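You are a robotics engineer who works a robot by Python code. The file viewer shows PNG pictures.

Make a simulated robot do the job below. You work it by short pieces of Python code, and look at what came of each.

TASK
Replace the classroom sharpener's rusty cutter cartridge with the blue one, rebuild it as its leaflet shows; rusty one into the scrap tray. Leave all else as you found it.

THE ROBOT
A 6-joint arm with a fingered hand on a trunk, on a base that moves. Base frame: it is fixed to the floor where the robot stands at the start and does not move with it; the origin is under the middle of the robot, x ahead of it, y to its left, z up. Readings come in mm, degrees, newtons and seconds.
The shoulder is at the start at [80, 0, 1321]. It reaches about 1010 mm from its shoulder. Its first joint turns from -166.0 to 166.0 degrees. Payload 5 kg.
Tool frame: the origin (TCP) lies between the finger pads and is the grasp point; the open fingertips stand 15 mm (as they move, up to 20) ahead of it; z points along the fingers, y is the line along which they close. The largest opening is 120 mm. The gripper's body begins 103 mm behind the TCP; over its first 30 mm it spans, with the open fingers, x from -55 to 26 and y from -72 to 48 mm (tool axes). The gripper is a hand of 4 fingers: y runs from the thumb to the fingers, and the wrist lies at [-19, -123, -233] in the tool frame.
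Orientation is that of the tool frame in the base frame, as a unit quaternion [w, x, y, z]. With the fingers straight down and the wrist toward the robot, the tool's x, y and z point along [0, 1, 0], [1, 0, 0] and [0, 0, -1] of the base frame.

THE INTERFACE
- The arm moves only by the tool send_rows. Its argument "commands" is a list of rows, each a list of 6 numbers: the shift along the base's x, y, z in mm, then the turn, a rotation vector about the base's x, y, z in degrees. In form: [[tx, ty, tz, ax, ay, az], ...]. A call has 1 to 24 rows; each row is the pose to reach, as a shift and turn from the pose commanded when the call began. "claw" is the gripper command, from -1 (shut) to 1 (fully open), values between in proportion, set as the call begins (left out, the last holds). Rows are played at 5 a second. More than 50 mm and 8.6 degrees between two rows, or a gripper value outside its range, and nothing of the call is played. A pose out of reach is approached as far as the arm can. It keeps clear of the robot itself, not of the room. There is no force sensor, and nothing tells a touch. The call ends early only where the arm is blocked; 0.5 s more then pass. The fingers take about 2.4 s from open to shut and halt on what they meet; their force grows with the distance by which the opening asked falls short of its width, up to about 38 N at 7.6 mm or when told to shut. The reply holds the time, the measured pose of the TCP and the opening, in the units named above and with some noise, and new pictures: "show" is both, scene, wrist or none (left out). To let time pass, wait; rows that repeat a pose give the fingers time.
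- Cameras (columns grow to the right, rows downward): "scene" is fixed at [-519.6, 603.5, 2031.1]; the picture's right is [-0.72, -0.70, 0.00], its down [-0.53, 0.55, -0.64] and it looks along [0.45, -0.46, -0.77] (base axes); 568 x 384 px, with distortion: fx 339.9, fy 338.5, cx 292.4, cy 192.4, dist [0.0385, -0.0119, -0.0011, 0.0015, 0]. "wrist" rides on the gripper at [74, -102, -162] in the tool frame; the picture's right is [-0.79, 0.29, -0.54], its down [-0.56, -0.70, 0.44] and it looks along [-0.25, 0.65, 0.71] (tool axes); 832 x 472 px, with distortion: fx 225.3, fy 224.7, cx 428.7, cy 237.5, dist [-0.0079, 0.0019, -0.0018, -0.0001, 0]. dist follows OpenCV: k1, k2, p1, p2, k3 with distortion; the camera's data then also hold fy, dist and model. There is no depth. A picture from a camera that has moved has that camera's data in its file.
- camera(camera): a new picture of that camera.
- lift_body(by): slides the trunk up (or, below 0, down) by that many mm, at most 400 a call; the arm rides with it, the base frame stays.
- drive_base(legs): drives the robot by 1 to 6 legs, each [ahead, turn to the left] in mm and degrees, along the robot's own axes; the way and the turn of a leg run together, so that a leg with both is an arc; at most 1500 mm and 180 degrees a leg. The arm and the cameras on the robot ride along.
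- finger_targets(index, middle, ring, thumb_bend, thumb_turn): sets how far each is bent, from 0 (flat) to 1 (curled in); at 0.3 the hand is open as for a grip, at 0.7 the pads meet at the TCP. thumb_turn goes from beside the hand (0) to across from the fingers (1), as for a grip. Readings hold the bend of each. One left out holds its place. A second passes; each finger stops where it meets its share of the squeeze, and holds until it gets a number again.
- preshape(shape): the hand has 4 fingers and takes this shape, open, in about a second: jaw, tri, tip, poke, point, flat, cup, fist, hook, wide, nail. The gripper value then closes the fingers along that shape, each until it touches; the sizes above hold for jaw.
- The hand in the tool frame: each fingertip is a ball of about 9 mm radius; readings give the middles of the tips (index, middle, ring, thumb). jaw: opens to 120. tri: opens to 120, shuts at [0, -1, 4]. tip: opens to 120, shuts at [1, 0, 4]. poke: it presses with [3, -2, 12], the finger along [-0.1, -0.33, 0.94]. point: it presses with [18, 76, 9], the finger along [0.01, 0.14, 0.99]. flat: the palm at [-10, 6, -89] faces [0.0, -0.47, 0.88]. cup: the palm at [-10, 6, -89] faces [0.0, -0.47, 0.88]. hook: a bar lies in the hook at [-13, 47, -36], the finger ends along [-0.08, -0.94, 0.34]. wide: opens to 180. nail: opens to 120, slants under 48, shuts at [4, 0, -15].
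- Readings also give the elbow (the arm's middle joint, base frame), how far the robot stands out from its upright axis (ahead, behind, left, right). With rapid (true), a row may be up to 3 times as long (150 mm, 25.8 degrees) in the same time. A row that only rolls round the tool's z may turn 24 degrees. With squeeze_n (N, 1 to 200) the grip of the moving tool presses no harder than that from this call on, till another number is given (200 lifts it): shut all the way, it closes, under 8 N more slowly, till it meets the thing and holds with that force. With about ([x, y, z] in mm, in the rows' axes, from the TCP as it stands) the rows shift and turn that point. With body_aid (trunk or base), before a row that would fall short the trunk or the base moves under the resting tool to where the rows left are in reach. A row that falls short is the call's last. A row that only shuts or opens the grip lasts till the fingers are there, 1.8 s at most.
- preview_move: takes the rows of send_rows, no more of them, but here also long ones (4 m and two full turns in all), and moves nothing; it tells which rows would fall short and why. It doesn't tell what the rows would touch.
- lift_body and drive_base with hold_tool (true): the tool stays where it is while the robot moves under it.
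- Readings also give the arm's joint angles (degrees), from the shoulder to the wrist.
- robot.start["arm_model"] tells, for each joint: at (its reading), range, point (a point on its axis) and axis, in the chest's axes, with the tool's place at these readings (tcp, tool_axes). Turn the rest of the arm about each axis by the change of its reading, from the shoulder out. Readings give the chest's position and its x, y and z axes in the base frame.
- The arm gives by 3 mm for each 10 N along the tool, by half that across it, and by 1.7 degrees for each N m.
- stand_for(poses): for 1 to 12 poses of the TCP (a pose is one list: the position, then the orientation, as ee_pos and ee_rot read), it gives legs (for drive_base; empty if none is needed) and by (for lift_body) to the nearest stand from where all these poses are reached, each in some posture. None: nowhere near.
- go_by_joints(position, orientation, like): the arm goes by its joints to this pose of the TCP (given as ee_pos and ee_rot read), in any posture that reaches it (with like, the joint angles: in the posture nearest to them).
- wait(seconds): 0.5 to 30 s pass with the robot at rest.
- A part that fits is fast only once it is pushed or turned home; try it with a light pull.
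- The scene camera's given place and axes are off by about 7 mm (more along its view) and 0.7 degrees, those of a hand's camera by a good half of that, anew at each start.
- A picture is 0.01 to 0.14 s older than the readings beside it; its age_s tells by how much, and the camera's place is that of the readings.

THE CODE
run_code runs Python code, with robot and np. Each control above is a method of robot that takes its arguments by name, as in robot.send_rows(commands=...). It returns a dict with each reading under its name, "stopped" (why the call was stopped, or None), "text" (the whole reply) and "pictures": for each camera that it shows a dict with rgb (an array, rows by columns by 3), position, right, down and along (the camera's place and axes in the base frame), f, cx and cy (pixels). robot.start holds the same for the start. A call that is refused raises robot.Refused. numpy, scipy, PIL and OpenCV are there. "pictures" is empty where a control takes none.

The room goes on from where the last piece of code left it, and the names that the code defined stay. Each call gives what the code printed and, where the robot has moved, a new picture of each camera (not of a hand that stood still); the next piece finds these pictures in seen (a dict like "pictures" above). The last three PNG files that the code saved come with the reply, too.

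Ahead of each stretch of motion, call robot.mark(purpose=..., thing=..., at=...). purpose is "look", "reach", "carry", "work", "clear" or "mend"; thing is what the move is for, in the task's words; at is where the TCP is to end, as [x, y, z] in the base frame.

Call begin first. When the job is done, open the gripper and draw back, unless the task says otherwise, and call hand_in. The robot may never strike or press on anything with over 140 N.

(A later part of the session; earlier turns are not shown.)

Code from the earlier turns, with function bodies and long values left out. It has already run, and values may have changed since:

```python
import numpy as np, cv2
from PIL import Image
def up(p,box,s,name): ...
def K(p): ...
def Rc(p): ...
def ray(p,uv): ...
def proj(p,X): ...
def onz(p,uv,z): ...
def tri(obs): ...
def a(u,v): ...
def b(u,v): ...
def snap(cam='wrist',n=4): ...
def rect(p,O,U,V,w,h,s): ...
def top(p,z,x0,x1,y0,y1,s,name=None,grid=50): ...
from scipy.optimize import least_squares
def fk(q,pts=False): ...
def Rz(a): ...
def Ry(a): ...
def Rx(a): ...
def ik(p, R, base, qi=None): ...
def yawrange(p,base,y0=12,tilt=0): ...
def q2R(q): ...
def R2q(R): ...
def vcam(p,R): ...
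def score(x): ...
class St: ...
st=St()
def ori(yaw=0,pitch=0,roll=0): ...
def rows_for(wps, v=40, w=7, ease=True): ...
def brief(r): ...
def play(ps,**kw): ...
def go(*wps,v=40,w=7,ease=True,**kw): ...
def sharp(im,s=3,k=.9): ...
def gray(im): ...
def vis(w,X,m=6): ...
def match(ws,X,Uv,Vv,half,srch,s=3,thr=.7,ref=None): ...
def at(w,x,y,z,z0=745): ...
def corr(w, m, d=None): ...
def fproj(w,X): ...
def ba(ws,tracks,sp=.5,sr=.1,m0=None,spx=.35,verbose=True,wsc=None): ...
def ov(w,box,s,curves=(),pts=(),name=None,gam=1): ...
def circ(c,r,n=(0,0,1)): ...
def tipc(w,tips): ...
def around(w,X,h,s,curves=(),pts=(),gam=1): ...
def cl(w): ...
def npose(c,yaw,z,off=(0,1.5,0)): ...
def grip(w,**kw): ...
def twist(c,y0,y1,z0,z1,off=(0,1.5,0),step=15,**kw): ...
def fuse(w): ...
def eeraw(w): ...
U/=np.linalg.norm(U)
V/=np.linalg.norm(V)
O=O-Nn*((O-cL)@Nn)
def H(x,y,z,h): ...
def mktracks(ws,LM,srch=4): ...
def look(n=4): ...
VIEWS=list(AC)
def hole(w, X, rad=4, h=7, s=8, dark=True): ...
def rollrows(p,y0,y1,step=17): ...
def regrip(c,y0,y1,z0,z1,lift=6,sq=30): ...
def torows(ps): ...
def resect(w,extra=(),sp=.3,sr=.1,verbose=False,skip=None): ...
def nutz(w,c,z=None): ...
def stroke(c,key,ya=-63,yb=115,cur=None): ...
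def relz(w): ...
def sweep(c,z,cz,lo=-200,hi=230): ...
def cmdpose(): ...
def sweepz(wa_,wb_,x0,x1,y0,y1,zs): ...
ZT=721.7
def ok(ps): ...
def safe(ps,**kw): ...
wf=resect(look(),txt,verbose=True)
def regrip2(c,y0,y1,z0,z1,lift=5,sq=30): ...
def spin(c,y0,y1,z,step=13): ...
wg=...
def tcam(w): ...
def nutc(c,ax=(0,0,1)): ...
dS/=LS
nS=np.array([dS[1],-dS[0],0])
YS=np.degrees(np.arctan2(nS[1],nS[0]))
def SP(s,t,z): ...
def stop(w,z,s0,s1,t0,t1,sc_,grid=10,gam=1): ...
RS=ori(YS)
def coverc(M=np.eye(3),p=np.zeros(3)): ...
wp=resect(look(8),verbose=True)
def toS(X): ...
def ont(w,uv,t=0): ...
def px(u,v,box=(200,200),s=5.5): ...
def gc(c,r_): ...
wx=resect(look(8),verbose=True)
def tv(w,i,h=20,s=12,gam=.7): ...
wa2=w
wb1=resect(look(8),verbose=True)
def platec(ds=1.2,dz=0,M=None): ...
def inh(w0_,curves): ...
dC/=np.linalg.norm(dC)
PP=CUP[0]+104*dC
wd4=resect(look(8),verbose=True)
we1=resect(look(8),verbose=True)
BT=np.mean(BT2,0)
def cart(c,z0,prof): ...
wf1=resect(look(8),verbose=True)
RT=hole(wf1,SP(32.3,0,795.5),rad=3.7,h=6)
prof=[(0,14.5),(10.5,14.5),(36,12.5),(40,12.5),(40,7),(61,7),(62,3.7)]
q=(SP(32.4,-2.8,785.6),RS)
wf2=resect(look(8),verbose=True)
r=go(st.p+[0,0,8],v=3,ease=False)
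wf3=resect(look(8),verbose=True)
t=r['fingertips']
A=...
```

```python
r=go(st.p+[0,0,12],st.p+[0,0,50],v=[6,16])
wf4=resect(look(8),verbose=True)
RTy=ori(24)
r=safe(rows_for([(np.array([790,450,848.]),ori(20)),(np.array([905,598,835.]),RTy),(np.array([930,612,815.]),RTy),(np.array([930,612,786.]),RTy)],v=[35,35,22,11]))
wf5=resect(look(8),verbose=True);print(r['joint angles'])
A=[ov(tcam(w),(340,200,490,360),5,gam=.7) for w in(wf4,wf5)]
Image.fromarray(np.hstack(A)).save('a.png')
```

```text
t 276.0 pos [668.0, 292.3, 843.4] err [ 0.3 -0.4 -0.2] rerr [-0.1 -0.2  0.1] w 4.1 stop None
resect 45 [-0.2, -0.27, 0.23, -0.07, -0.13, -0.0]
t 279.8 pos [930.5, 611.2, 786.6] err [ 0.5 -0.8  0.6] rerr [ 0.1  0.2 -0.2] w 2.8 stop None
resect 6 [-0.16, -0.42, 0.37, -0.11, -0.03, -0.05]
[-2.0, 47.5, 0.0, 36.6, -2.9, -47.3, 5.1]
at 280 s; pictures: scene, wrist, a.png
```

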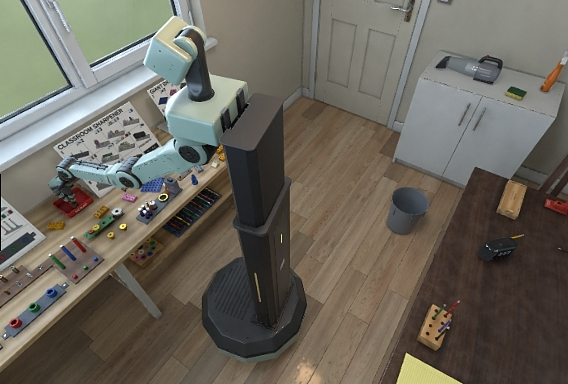

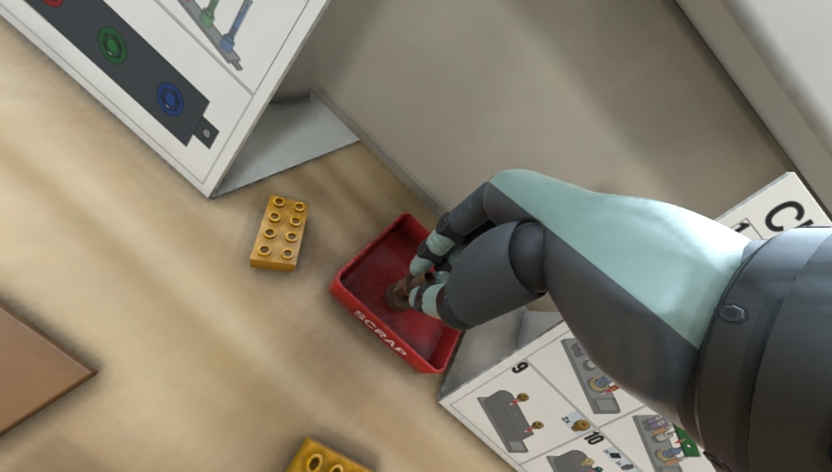

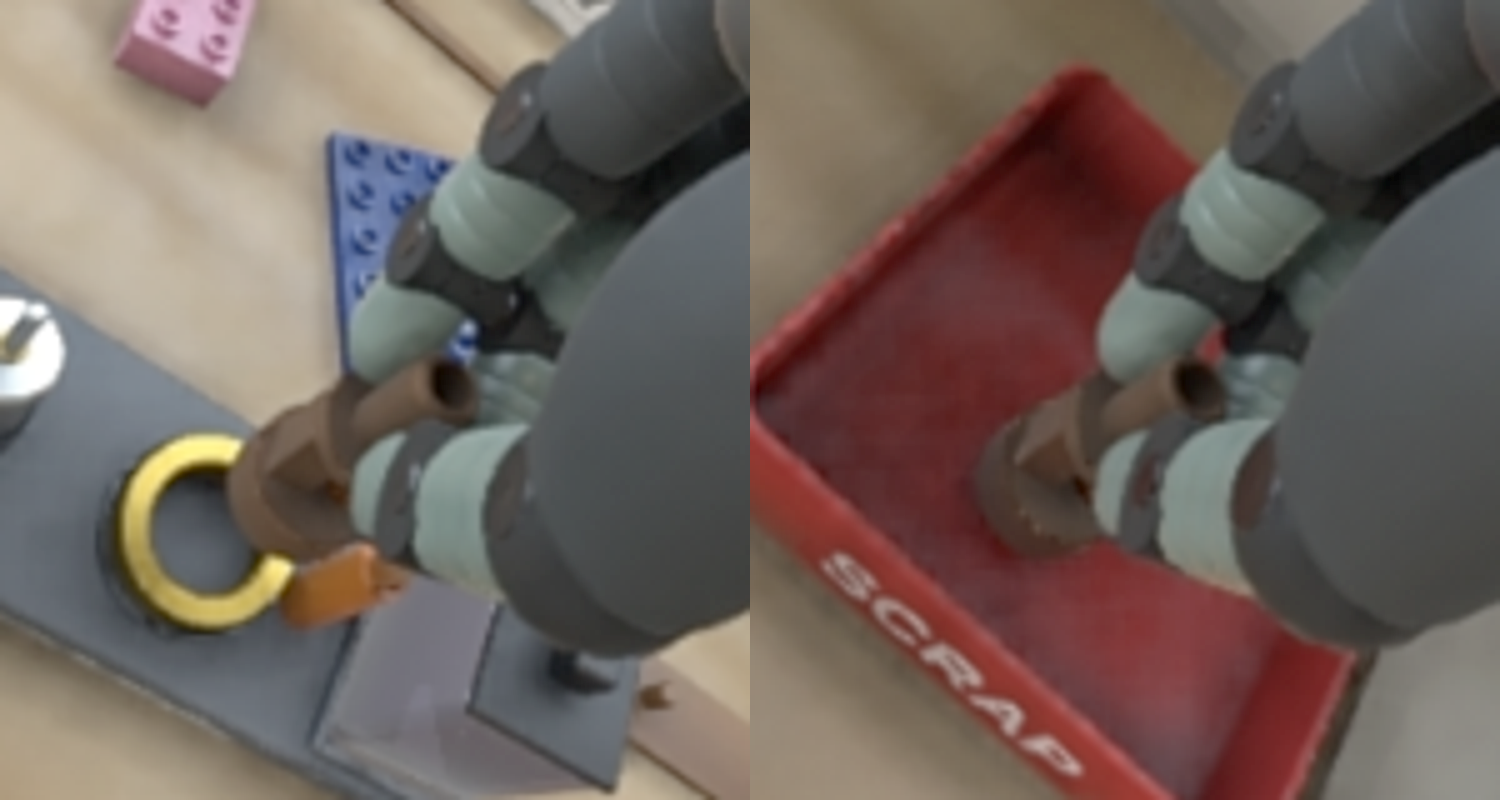

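```python
r=go(np.r_[st.p[:2],779],v=2.5,ease=False)
robot.mark(purpose='clear',thing='rusty cutter cartridge',at=[925,610,835])
r=play([(st.p,st.R)]*2,claw=cl(32))
r=go(st.p+[0,0,30],st.p+[-8,-3,55],v=[14,25])
wf6=resect(look(),verbose=True)
ov(wf6,(320,200,490,400),5,gam=.7,name='a.png')
A=[stop(w,z,0,65,-32,32,8,gam=.8) for w,z in((wf4,743),(we1,743),(wf1,743))]
B=[stop(w,z,0,65,-32,32,8,gam=.8) for w,z in((wf4,746),(we1,746),(wf1,746))]
Image.fromarray(np.vstack([np.hstack(A),np.hstack(B)])).save('b.png')
print([toS(w['position']) for w in(wf4,we1,wf1)])
```

```text
t 280.8 pos [929.8, 612.9, 779.2] err [-0.2  0.9  0.2] rerr [ 0.1  0.2 -0.2] w 3.3 stop None
t 282.6 pos [929.6, 613.0, 778.8] err [-0.4  1.  -0.2] rerr [ 0.1  0.2 -0.2] w 30.1 stop None
t 284.0 pos [921.6, 610.4, 833.6] err [-0.4  1.4 -0.4] rerr [ 0.1  0.1 -0.3] w 30.1 stop None
resect 7 [0.21, -1.16, 1.01, -0.31, -0.16, 0.05]
[array([ 103.3, -104.9, 1002.5]), array([  82.8,  -90.2, 1004.2]), array([ 103.8, -104.2,  947.2])]
at 284 s; pictures: scene, wrist, a.png, b.png
```

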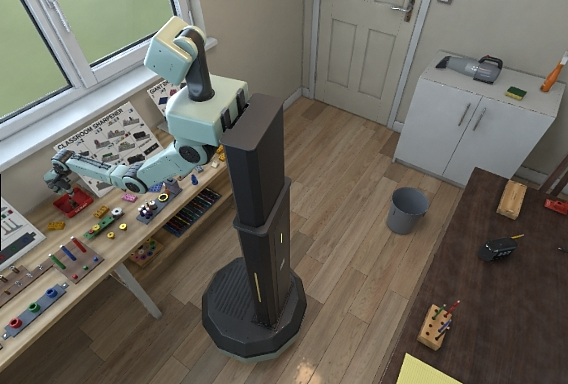

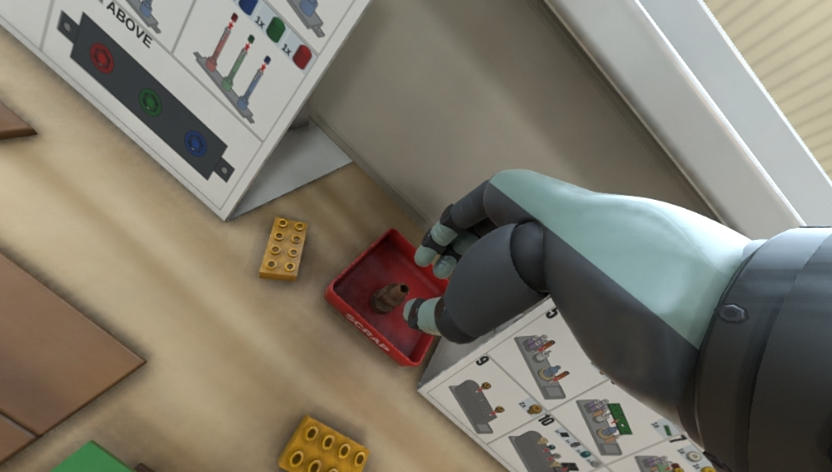

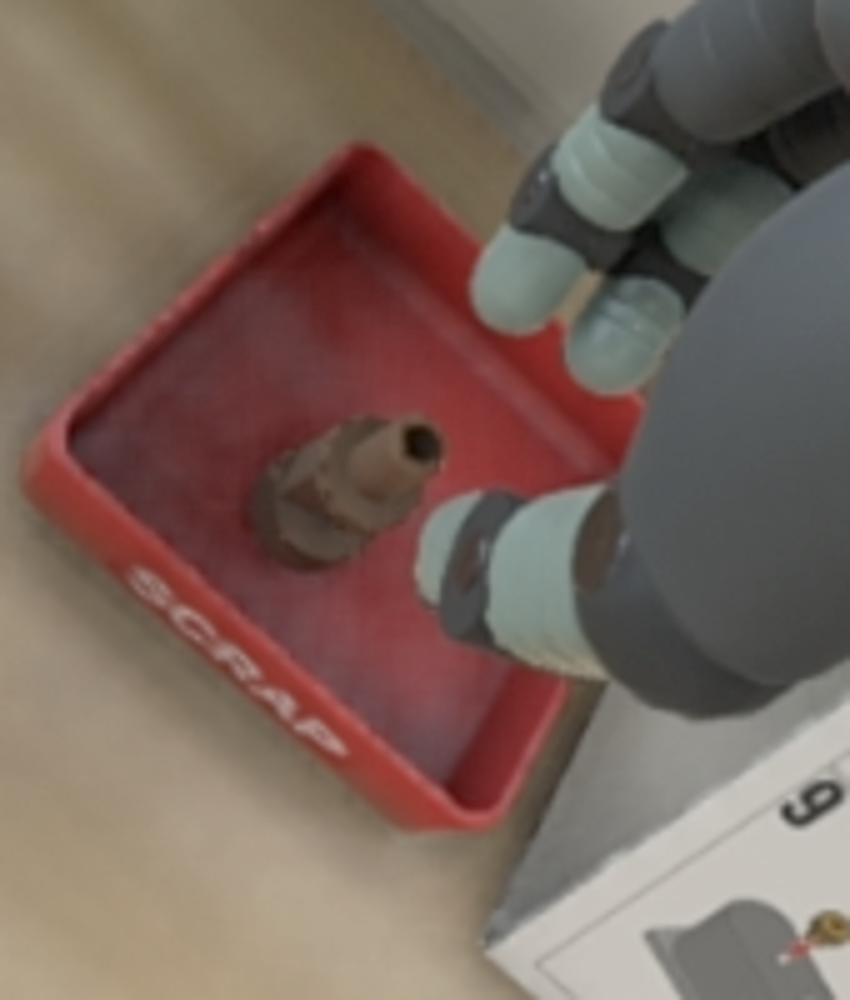

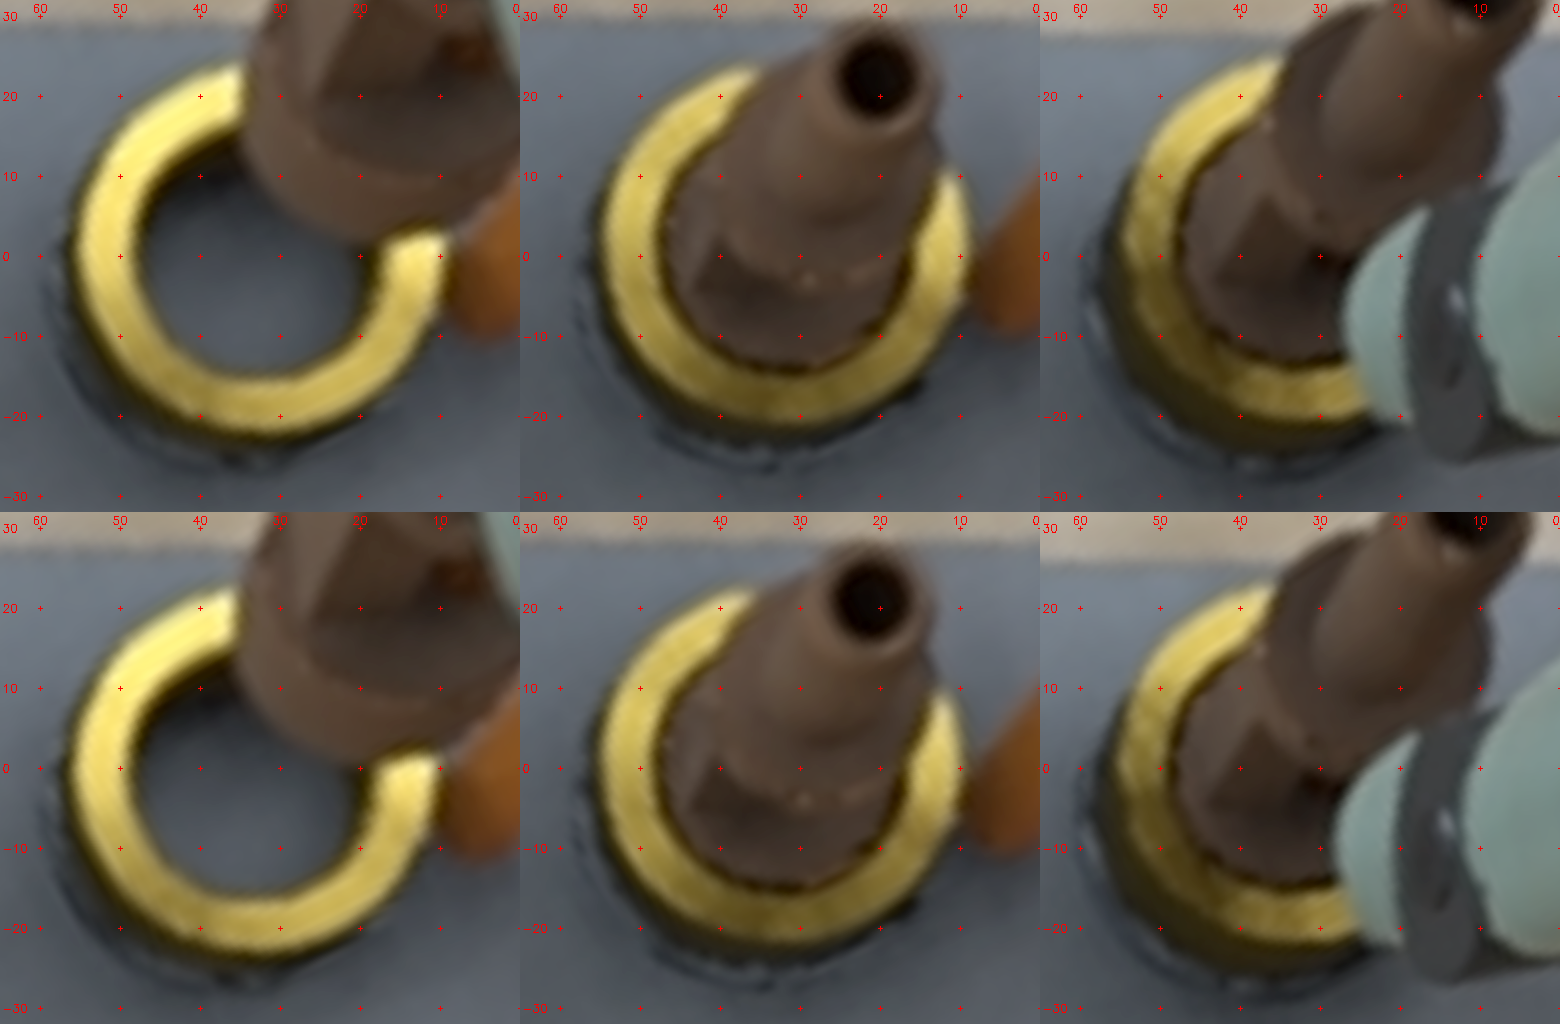

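```python
def ctop(w,c,z,h=26,s=7.5):
    im=rect(w,np.array([c[0],c[1],z])+h*dS+h*nS,-dS,-nS,2*h,2*h,s).copy()
    im=(255*(im/255.)**.65).astype(np.uint8);k=int(h*s)
    cv2.circle(im,(k,k),int(14.5*s),(255,0,0),1);cv2.drawMarker(im,(k,k),(255,0,0));return im
A=[ctop(w,BT,ZT+11.5) for w in(we1,wf1,VIEWS[0],wf)]
B=[ctop(w,SP(32.4,.7,0),742) for w in(we1,wf1,wf2)]+[ctop(wg,BT,ZT+11.5)]
Image.fromarray(np.vstack([np.hstack(A),np.hstack(B)])).save('a.png')
```

```text
at 284 s; pictures: a.png
```

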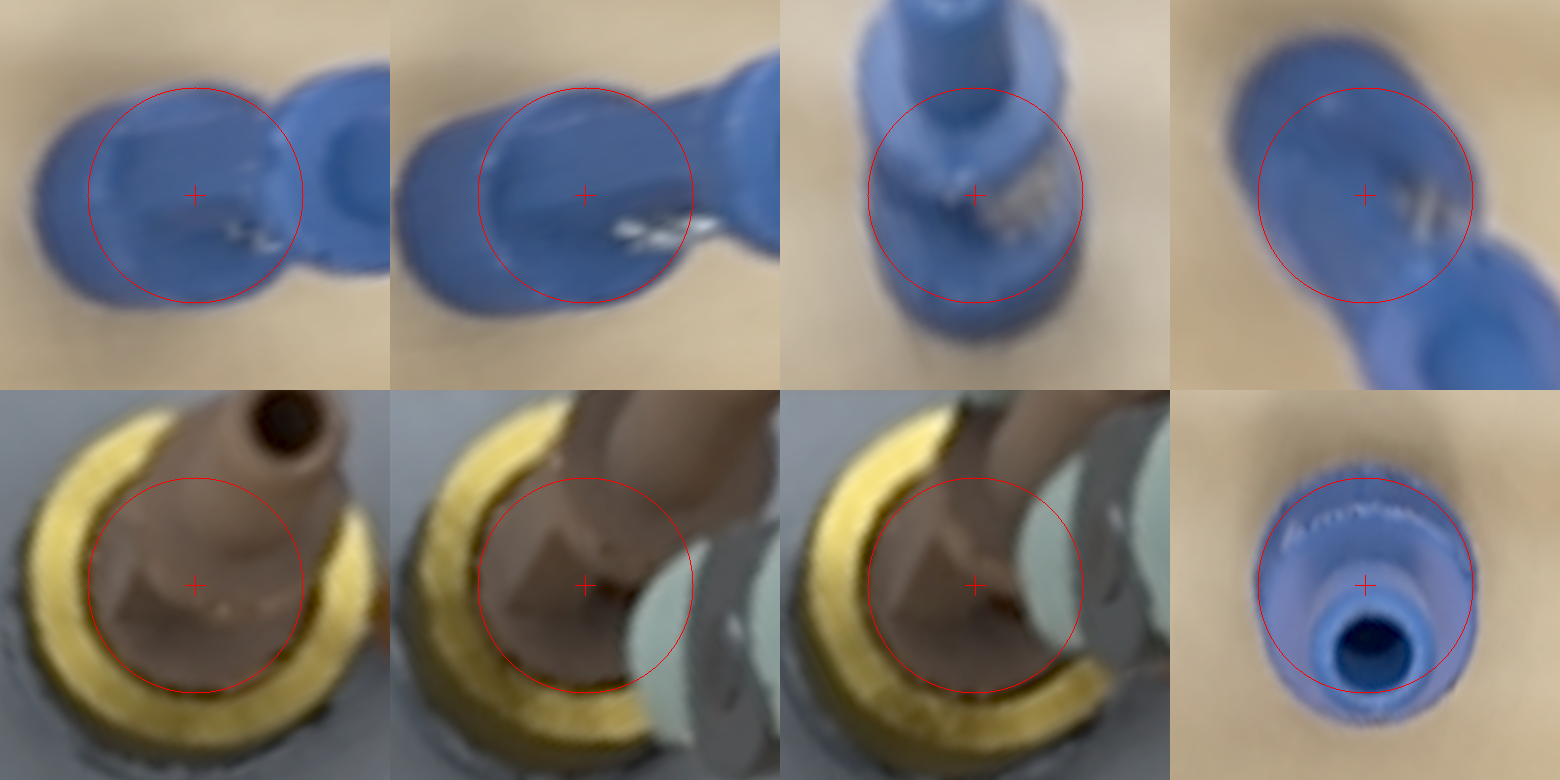

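```python
robot.mark(purpose='reach',thing='blue cutter cartridge',at=[656,120,777])
pb=np.r_[BT[:2],0]-RS@np.array([0,3.2,0])
r=safe(rows_for([(np.array([800,490,852.]),ori(20)),(np.array([690,190,850.]),RS),(pb+[0,0,825],RS),(pb+[0,0,777.2],RS)],v=[40,40,25,13]))
wg1=resect(look(8),verbose=True);t=r['fingertips']
print(wg1['R'].T@(hole(wg1,BT,rad=3.7,h=6)-wg1['ee']),wg1['R'].T@(BT-wg1['ee']),t)
prof=[(0,14.7),(11.5,14.7),(36,12.5),(40,12.5),(40,7),(62,3.7)]
ov(wg1,(350,210,480,350),7,cart(BT,ZT,prof),gam=.7,name='a.png');
```

```text
t 288.5 pos [656.5, 120.0, 776.4] err [ 0.4 -0.4 -0.8] rerr [ 0.1 -0.1  0.1] w 30.1 stop None
resect 36 [0.22, -0.01, 0.12, -0.06, -0.08, -0.02]
[ 0.4  1.5 -7. ] [ 0.6  2.7 -7. ] [[11.1, 25.2, 4.9], [-10.6, 24.5, 5.1], [-33.8, -8.1, -65.2], [0.0, -25.9, 3.9]]
at 288 s; pictures: scene, wrist, a.png
```

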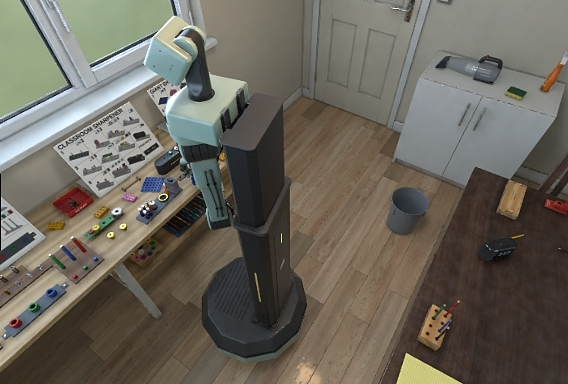

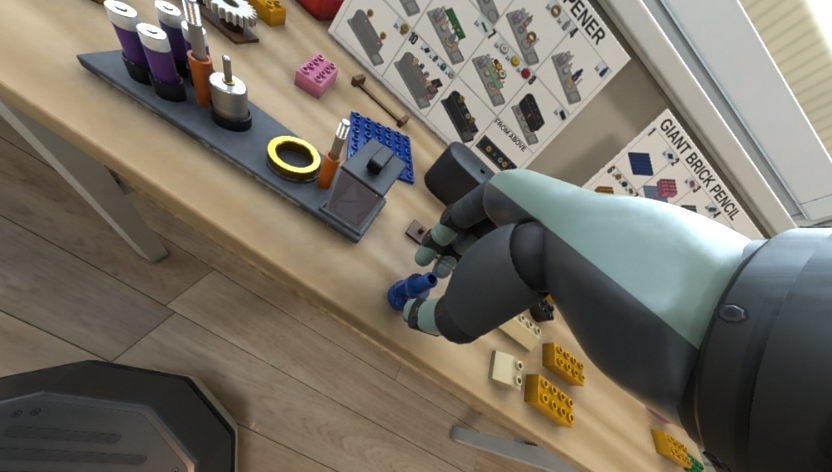

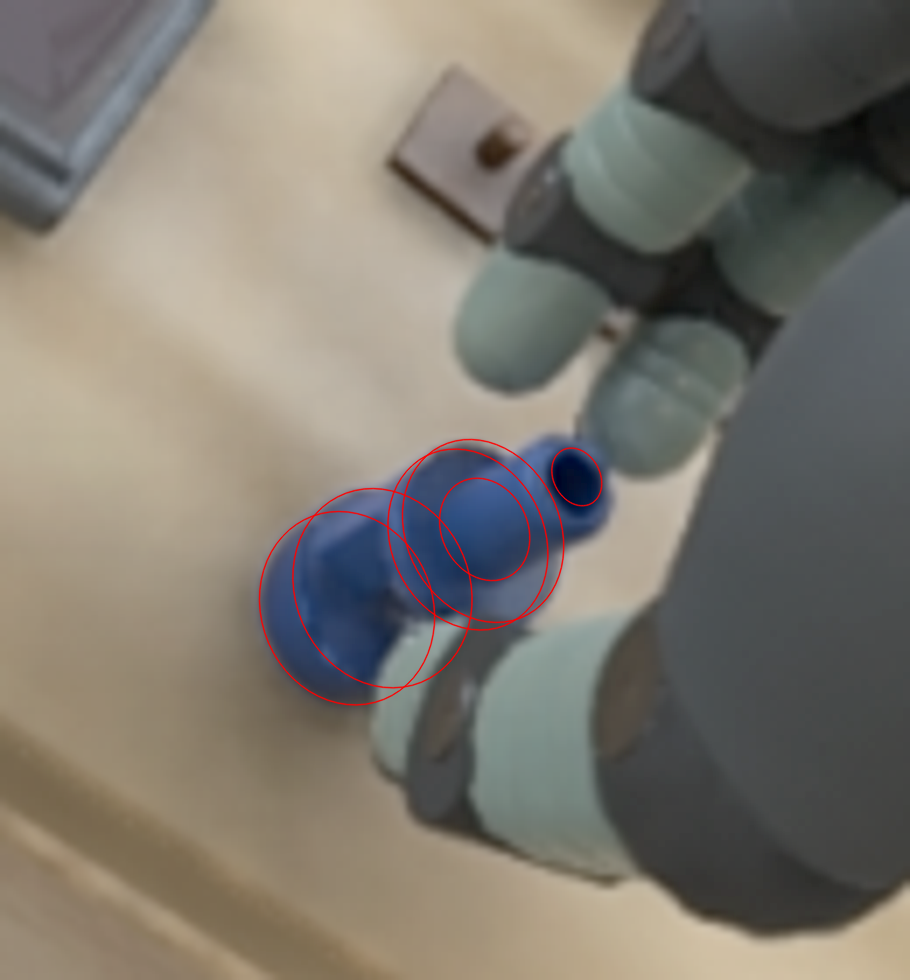

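```python
robot.mark(purpose='carry',thing='blue cutter cartridge',at=SP(33,-3,786).round().tolist())
r=play([(st.p,st.R)]*3,claw=-1,squeeze_n=9);r=play([(st.p,st.R)]*2)
wg2=resect(look(8),verbose=True);print(r['fingertips'])
def ringfit(ws,c0,z0):
    # circle fit on the ring's bright top face
    pts=[]
    for w in ws:
        im=rect(w,SP(c0[0]+28,c0[1]+28,z0),-dS,-nS,56,56,6).astype(float);y_=(im[...,0]+im[...,1])/2-im[...,2]
        m_=(y_>55)&(im[...,1]>im[...,0]*.75)
        P=[]
        for a_ in np.arange(0,360,8):
            rr=np.arange(12,27,.1);u=((28+rr*np.cos(np.radians(a_)))*6).astype(int);v=((28+rr*np.sin(np.radians(a_)))*6).astype(int);k=np.where(m_[v,u])[0]
            if len(k)>45 and len(k)<80: 
                rm=rr[k].mean();P.append(fproj(w,SP(c0[0]-rm*np.cos(np.radians(a_)),c0[1]-rm*np.sin(np.radians(a_)),z0)))
        pts.append(P)
    def f(x): return np.concatenate([[np.linalg.norm(toS(onz(w,uv,x[2]))[:2]-x[:2])-x[3] for uv in P] for w,P in zip(ws,pts)])
    s=least_squares(f,[c0[0],c0[1],z0,19],loss='soft_l1',f_scale=.3);print([len(P) for P in pts],s.x,np.median(abs(s.fun)).round(2));return s.x
RING=ringfit([wf4,wg1,wg2],(33,0),745)
r=go(st.p+[0,0,20],(SP(-95,-60,840),RS),(SP(18,-58,845),RS),(SP(RING[0],RING[1]-3.3,838),RS),(SP(RING[0],RING[1]-3.3,808),RS),v=[10,25,35,22,13])
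wg3=resect(look(8),verbose=True);print(r['fingertips'],toS(wg3['ee']))
CIN=inh(wg1,cart(BT,ZT,prof))
A=[ov(tcam(w),(365,230,465,335),7.5,CIN,gam=.7) for w in(wg2,wg3)]
Image.fromarray(np.hstack(A)).save('a.png')
```

```text
t 290.6 pos [656.4, 120.1, 776.4] err [ 0.3 -0.3 -0.8] rerr [ 0.1 -0.1  0.1] w 3.5 stop None
t 291.4 pos [656.4, 120.1, 776.5] err [ 0.3 -0.3 -0.7] rerr [ 0.1 -0.1  0.1] w 3.8 stop None
resect 36 [0.23, -0.05, 0.07, -0.11, -0.12, -0.03]
[[11.1, 6.9, 4.0], [-11.3, 12.6, 4.7], [-32.7, -6.3, -78.3], [-0.3, -12.0, 3.0]]
[32, 35, 37] [ 33.4  -1.  746.   18.9] 0.13
t 294.6 pos [665.1, 292.5, 808.7] err [-1.  -0.8  0.7] rerr [0.  0.  0.1] w 3.9 stop None
resect 50 [0.75, -0.08, 0.01, -0.08, 0.01, -0.05]
[[10.4, 6.4, 4.6], [-11.9, 11.7, 3.6], [-32.7, -6.3, -78.3], [-0.3, -12.0, 3.0]] [ 32.6  -4.7 808.7]
at 295 s; pictures: scene, wrist, a.png
```

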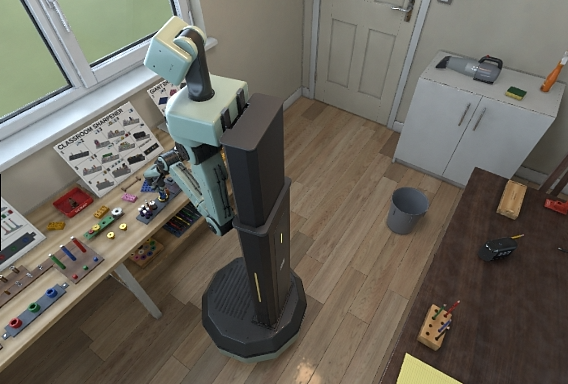

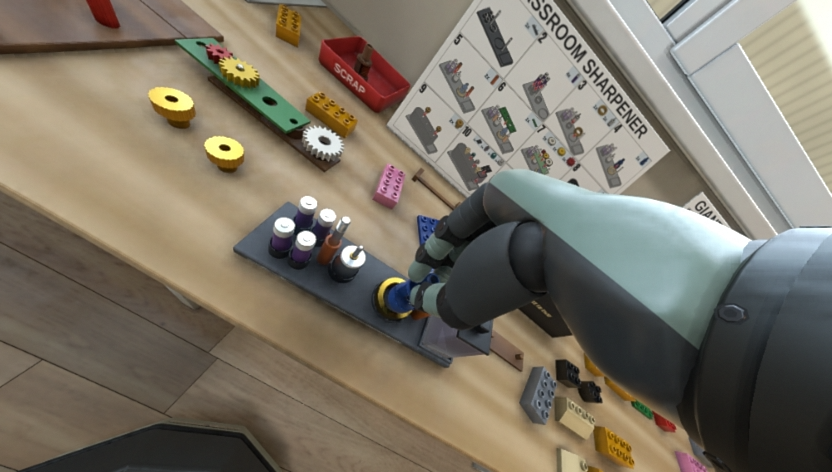

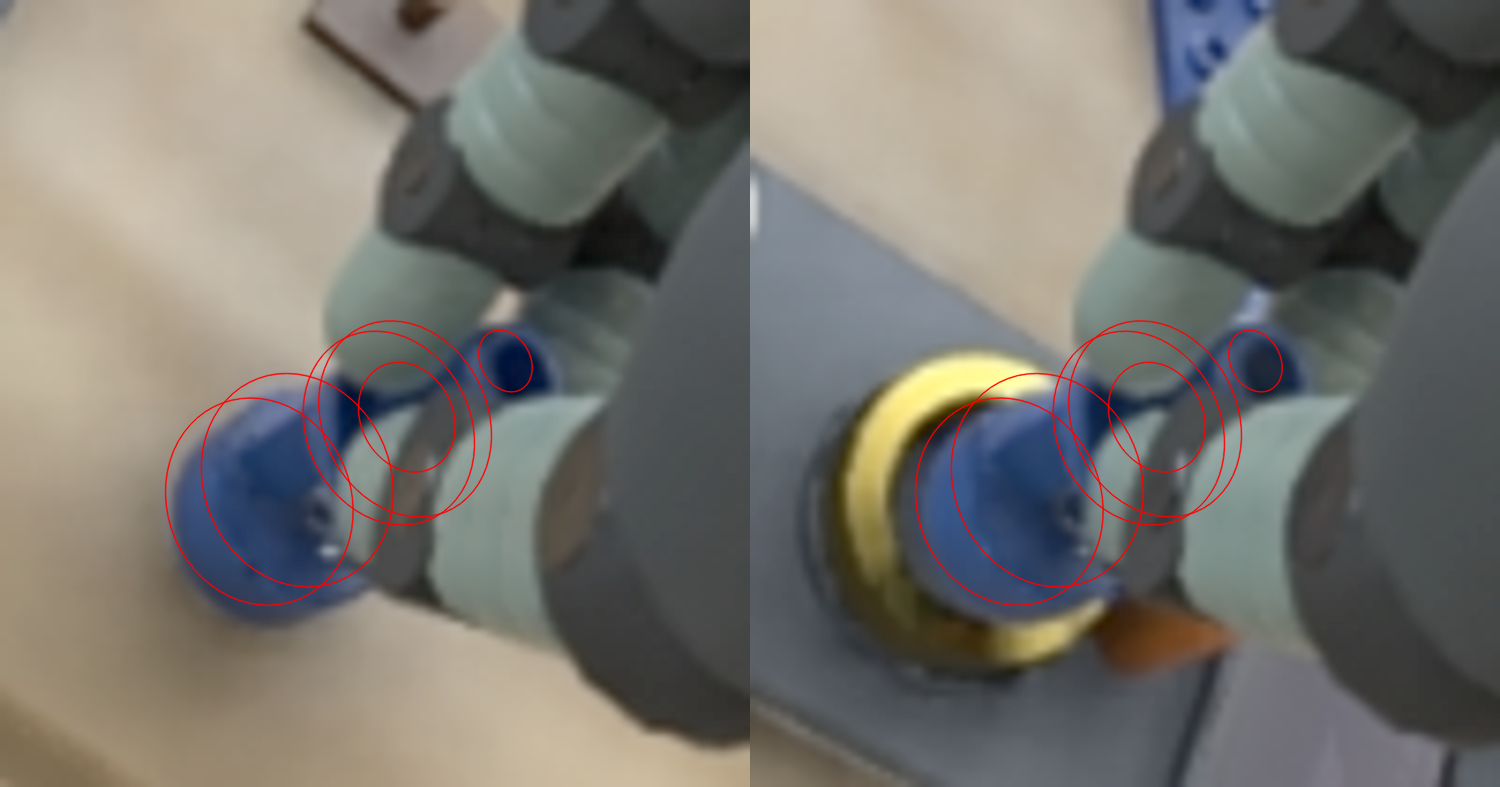

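```python
def bluefit(w,c0,z):
    c=tcam(w);X=np.array([c0[0],c0[1],z]);ex,ey=np.array([1.,0,0]),np.array([0,1.,0])
    im=rect(c,X-22*ex-22*ey,ex,ey,44,44,8).astype(float);bl=cv2.GaussianBlur(im[...,2]-im[...,0],(0,0),2)
    P=[]
    for a_ in np.arange(-110,40,6):
        rr=np.arange(9,21,.1);u=((22+rr*np.cos(np.radians(a_)))*8).astype(int);v=((22+rr*np.sin(np.radians(a_)))*8).astype(int);pr=bl[v,u]
        th=(np.median(pr[:15])+np.median(pr[-12:]))/2;k=np.argmax(pr<th)
        P.append([c0[0]+rr[k]*np.cos(np.radians(a_)),c0[1]+rr[k]*np.sin(np.radians(a_))])
    P=np.array(P);s=least_squares(lambda x:np.linalg.norm(P-x,axis=1)-14.7,c0,loss='soft_l1',f_scale=.2);return s.x,np.median(abs(s.fun)).round(2)
zb=wg1['ee'][2]-ZT;print(zb,(wg1['R'].T@(np.r_[BT[:2],ZT]-wg1['ee'])))
for w in(wg1,wg2,wg3): print(bluefit(w,(0,1),zb),hole(tcam(w),[0,2,zb-62],rad=3.7,h=5.5))
fb=bluefit(wg3,(0,1),zb)[0];foot=np.r_[fb,zb]
print('foot now',toS(wg3['ee']+wg3['R']@foot),'ring',RING, ringfit([wg3,wg1],(33,0),745))
```

```text
54.823844136409434 [ 0.6  2.6 54.8]
(array([0.2, 2.5]), np.float64(0.05)) [ 0.5  1.6 -7.2]
(array([-1.5,  0.6]), np.float64(0.07)) [-1.   2.6 -7.2]
(array([2.5, 0.9]), np.float64(0.28)) [-1.3  2.6 -7.2]
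[14, 35] [ 33.4  -1.  746.   18.8] 0.14
foot now [ 35.   -3.8 753.9] ring [ 33.4  -1.  746.   18.9] [ 33.4  -1.  746.   18.8]
at 295 s; pictures: none, as the robot has not moved
```

```python
foot=np.array([-1.2,.7,54.8]);RB=ori(YS,-2.2)
def footpose(z,ds=0,dt=0): return (SP(RING[0]+ds,RING[1]+dt,z)-RB@foot,RB)
r=go(footpose(748.5,.3,.3),v=3)
wg4=resect(look(8),verbose=True);e=toS(wg4['ee']+wg4['R']@foot);print('foot',e)
ov(wg4,(365,230,465,335),8,[circ(wg4['ee']+wg4['R']@foot,14.7),circ(SP(RING[0],RING[1],746),22)],gam=.7,name='a.png');
```

```text
t 295.6 pos [666.7, 295.2, 802.8] err [ 0.3  0.3 -0.4] rerr [-0.4 -0.1  0.1] w 4.7 stop None
resect 44 [0.12, -0.67, 0.07, 0.01, -0.07, -0.03]
foot [ 32.8  -0.4 748.2]
at 296 s; pictures: scene, wrist, a.png
```

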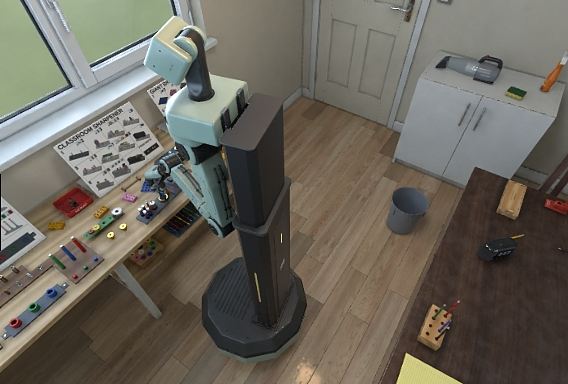

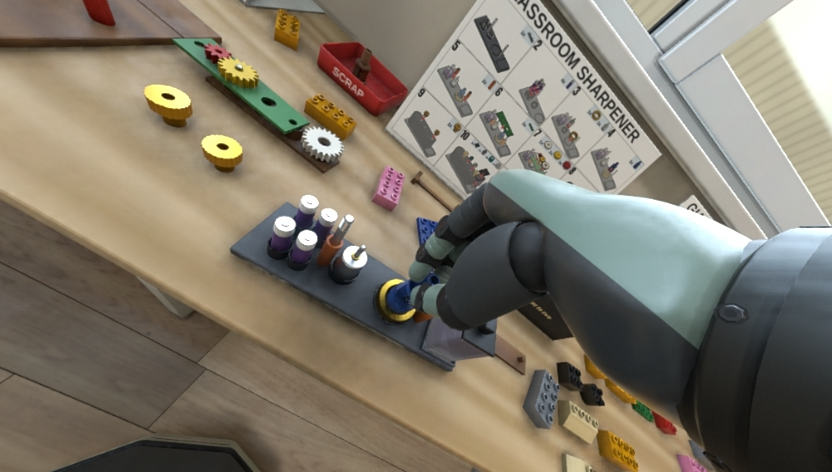

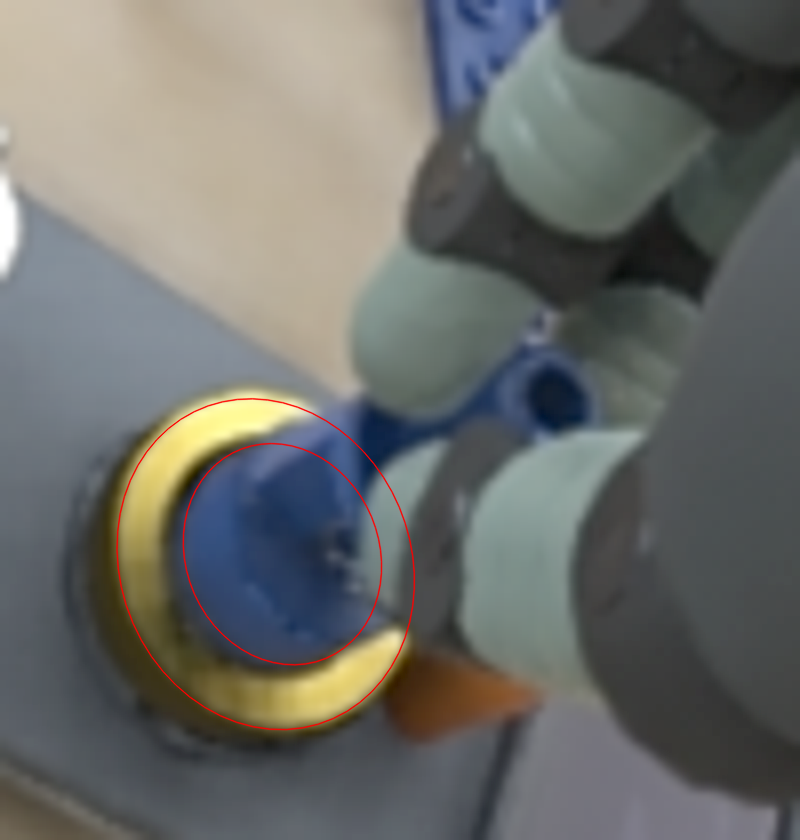

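```python
r=go(footpose(741,.6,0),v=2,ease=False)
if r['ee_pos'][2]-st.p[2]<2: r=go(footpose(727.8,.2,.2),v=3,ease=False)
wg5=resect(look(8),verbose=True);e=toS(wg5['ee']+wg5['R']@foot);print('foot',e)
A=[ov(w,(365,230,465,335),7.5,[circ(SP(RING[0],RING[1],746),22)],gam=.7) for w in(wg5,wf2)]
Image.fromarray(np.hstack(A)).save('a.png')
```

```text
t 296.6 pos [666.2, 295.5, 795.3] err [ 0.2  0.4 -0.4] rerr [-0.3  0.   0.1] w 4.7 stop None
t 298.1 pos [667.8, 294.4, 786.7] err [ 1.5 -0.4  4.2] rerr [-0.3 -0.3  0.1] w 3.8 stop None
resect 47 [-0.65, 0.31, 0.0, -0.04, -0.11, 0.03]
foot [ 32.9   0.3 732. ]
at 298 s; pictures: scene, wrist, a.png
```

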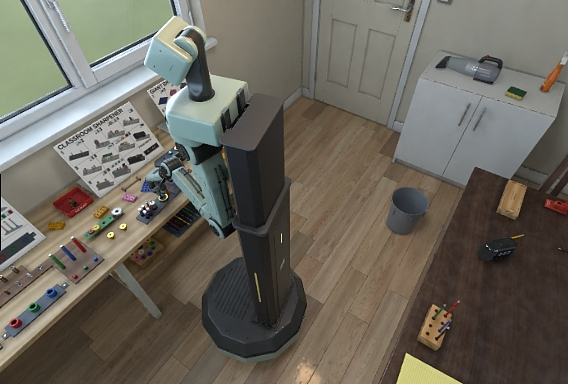

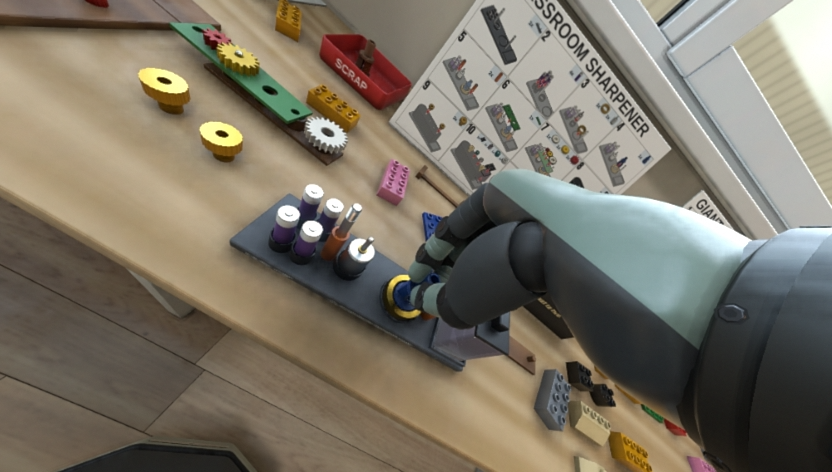

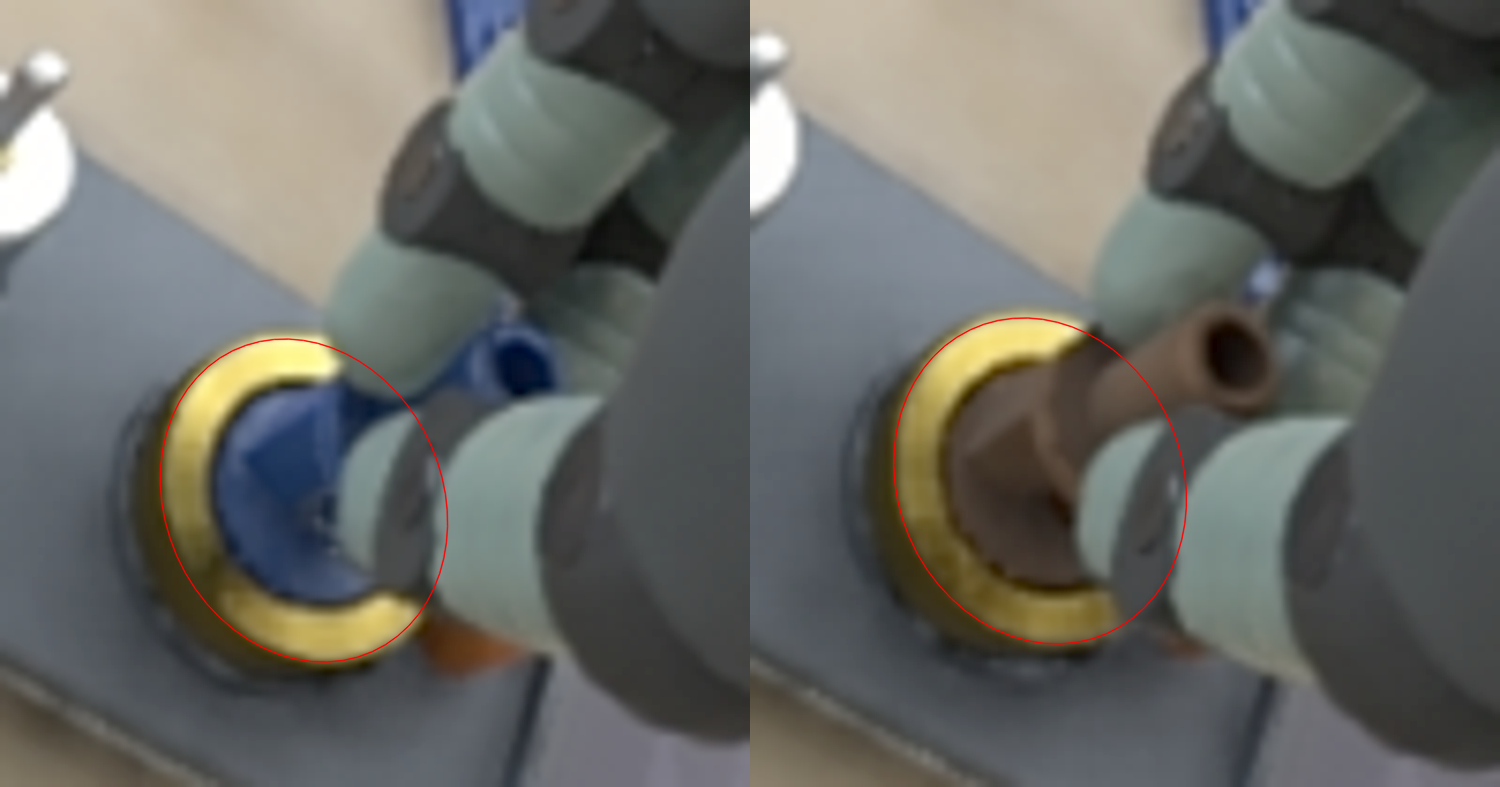

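```python
robot.mark(purpose='clear',thing='blue cutter cartridge',at=SP(32,-3,835).round().tolist())
q=(footpose(731.3,0,.5)[0],RB)
r=play([q]*3,claw=cl(30))
wg6=resect(look(8),verbose=True)
r=go(st.p+[0,0,25],(SP(32.4,-3,843),RS),v=[10,20])
wg7=resect(look(8),verbose=True)
def top2(ws,X,**k): 
    X=np.array(X,float)
    for i in range(2): X=tri([(w,fproj(w,hole(w,X,**k))) for w in ws])[0]
    return toS(X)
print('blue',toS(hole(wg6,SP(32.3,0,793.5),rad=3.7,h=5.5)),toS(hole(wg7,SP(32.3,0,793.5),rad=3.7,h=5.5)))
print('rusty',toS(hole(wf1,SP(32.3,0,793.5),rad=3.7,h=5.5)),toS(hole(we1,SP(32.3,0,793.5),rad=3.7,h=5.5)))
A=[around(w,SP(32.3,0,765),42,6,cart(SP(32.6,0,0),731.5,prof[1:]),gam=.7) for w in(wg6,wf1,wg7)]
Image.fromarray(np.hstack(A)).save('a.png')
```

```text
t 299.2 pos [667.1, 295.1, 784.9] err [ 0.4  0.4 -1.1] rerr [-0.4 -0.1  0.1] w 24.2 stop None
resect 47 [0.1, -0.24, 0.48, 0.03, -0.14, -0.04]
t 300.8 pos [666.8, 293.5, 843.2] err [-0.8  0.9  0.2] rerr [-0.  -0.3 -0. ] w 31.2 stop None
resect 44 [0.22, -0.79, 0.13, -0.1, -0.11, -0.08]
blue [ 32.1   0.2 793.5] [ 32.2   0.2 793.5]
rusty [ 32.9   0.3 793.5] [ 32.5   0.5 793.5]
at 301 s; pictures: scene, wrist, a.png
```

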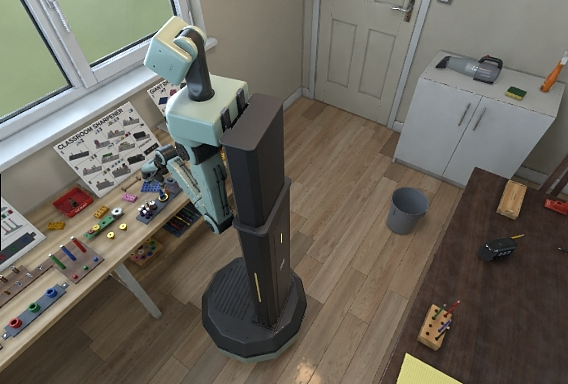

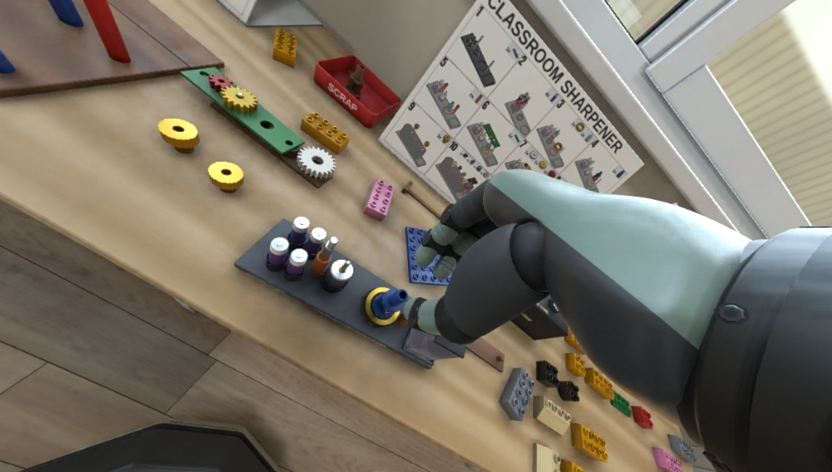

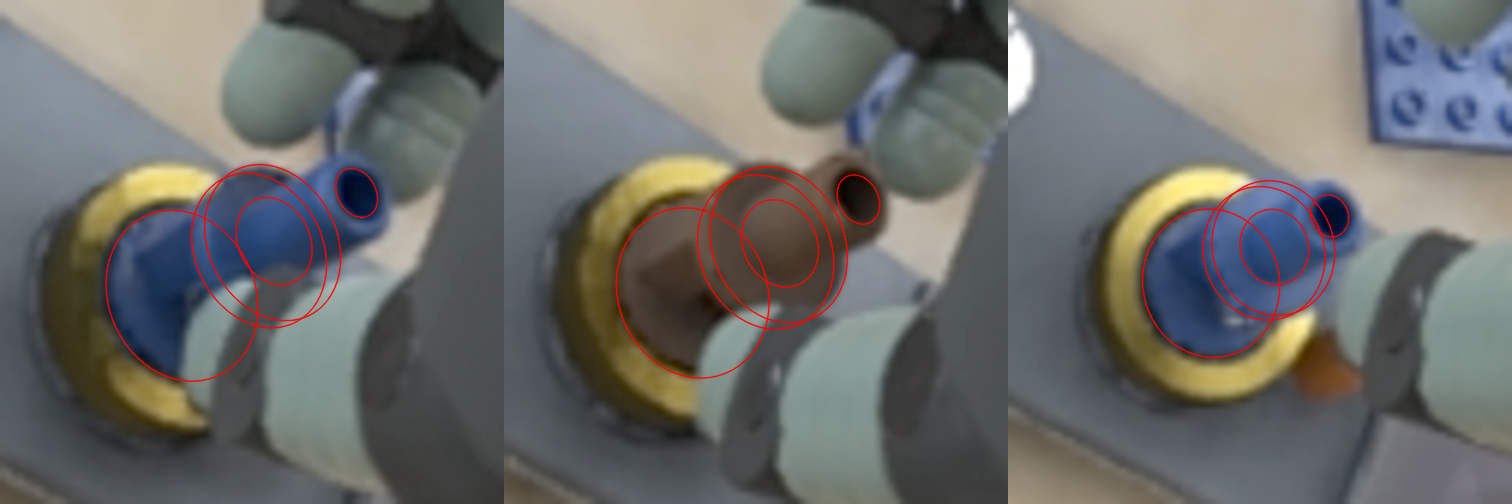

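```python
def srect(w,s_,z,h=9,s=20,gam=1,t_=0):
    im=stop(w,z,s_-h,s_+h,t_-h,t_+h,s,grid=0,gam=gam);k=int(h*s)
    cv2.drawMarker(im,(k,k),(255,0,0),cv2.MARKER_CROSS,14);cv2.circle(im,(k,k),int(3*s),(255,0,0),1);return im
rows=[]
for s_,z in((118.8,815),(96.5,790.5),(0,815)):
    rows.append(np.hstack([srect(w,s_,z,gam=1.3,s=17) for w in(wg7,wg6,wp,wg1,wb1)]))
Image.fromarray(np.vstack(rows)).save('a.png')
print([toS(w['position']).round() for w in(wg7,wg6,wp,wg1,wb1)])
nC=np.array([dC[1],-dC[0],0])
def ptop(w,z,sc_=9):
    im=rect(w,np.r_[PP[:2],z]+75*dC+26*nC,-dC,-nC,155,52,sc_).copy()
    for s_ in range(-80,76,10):
        u=int((75-s_)*sc_);cv2.putText(im,str(s_),(u-8,12),0,.38,(255,0,0),1)
        for t_ in(-20,-10,0,10,20): cv2.drawMarker(im,(u,int((26-t_)*sc_)),(255,0,0),cv2.MARKER_CROSS,5,1)
    return im
Image.fromarray(np.vstack([ptop(w,744.3) for w in(wd4,we1,wg7)])).save('b.png')
```

```text
[array([ 104., -105., 1002.]), array([ 107., -110.,  940.]), array([  67.,  -76., 1022.]), array([ -60., -162.,  936.]), array([293.,  45., 979.])]
at 301 s; pictures: a.png, b.png
```

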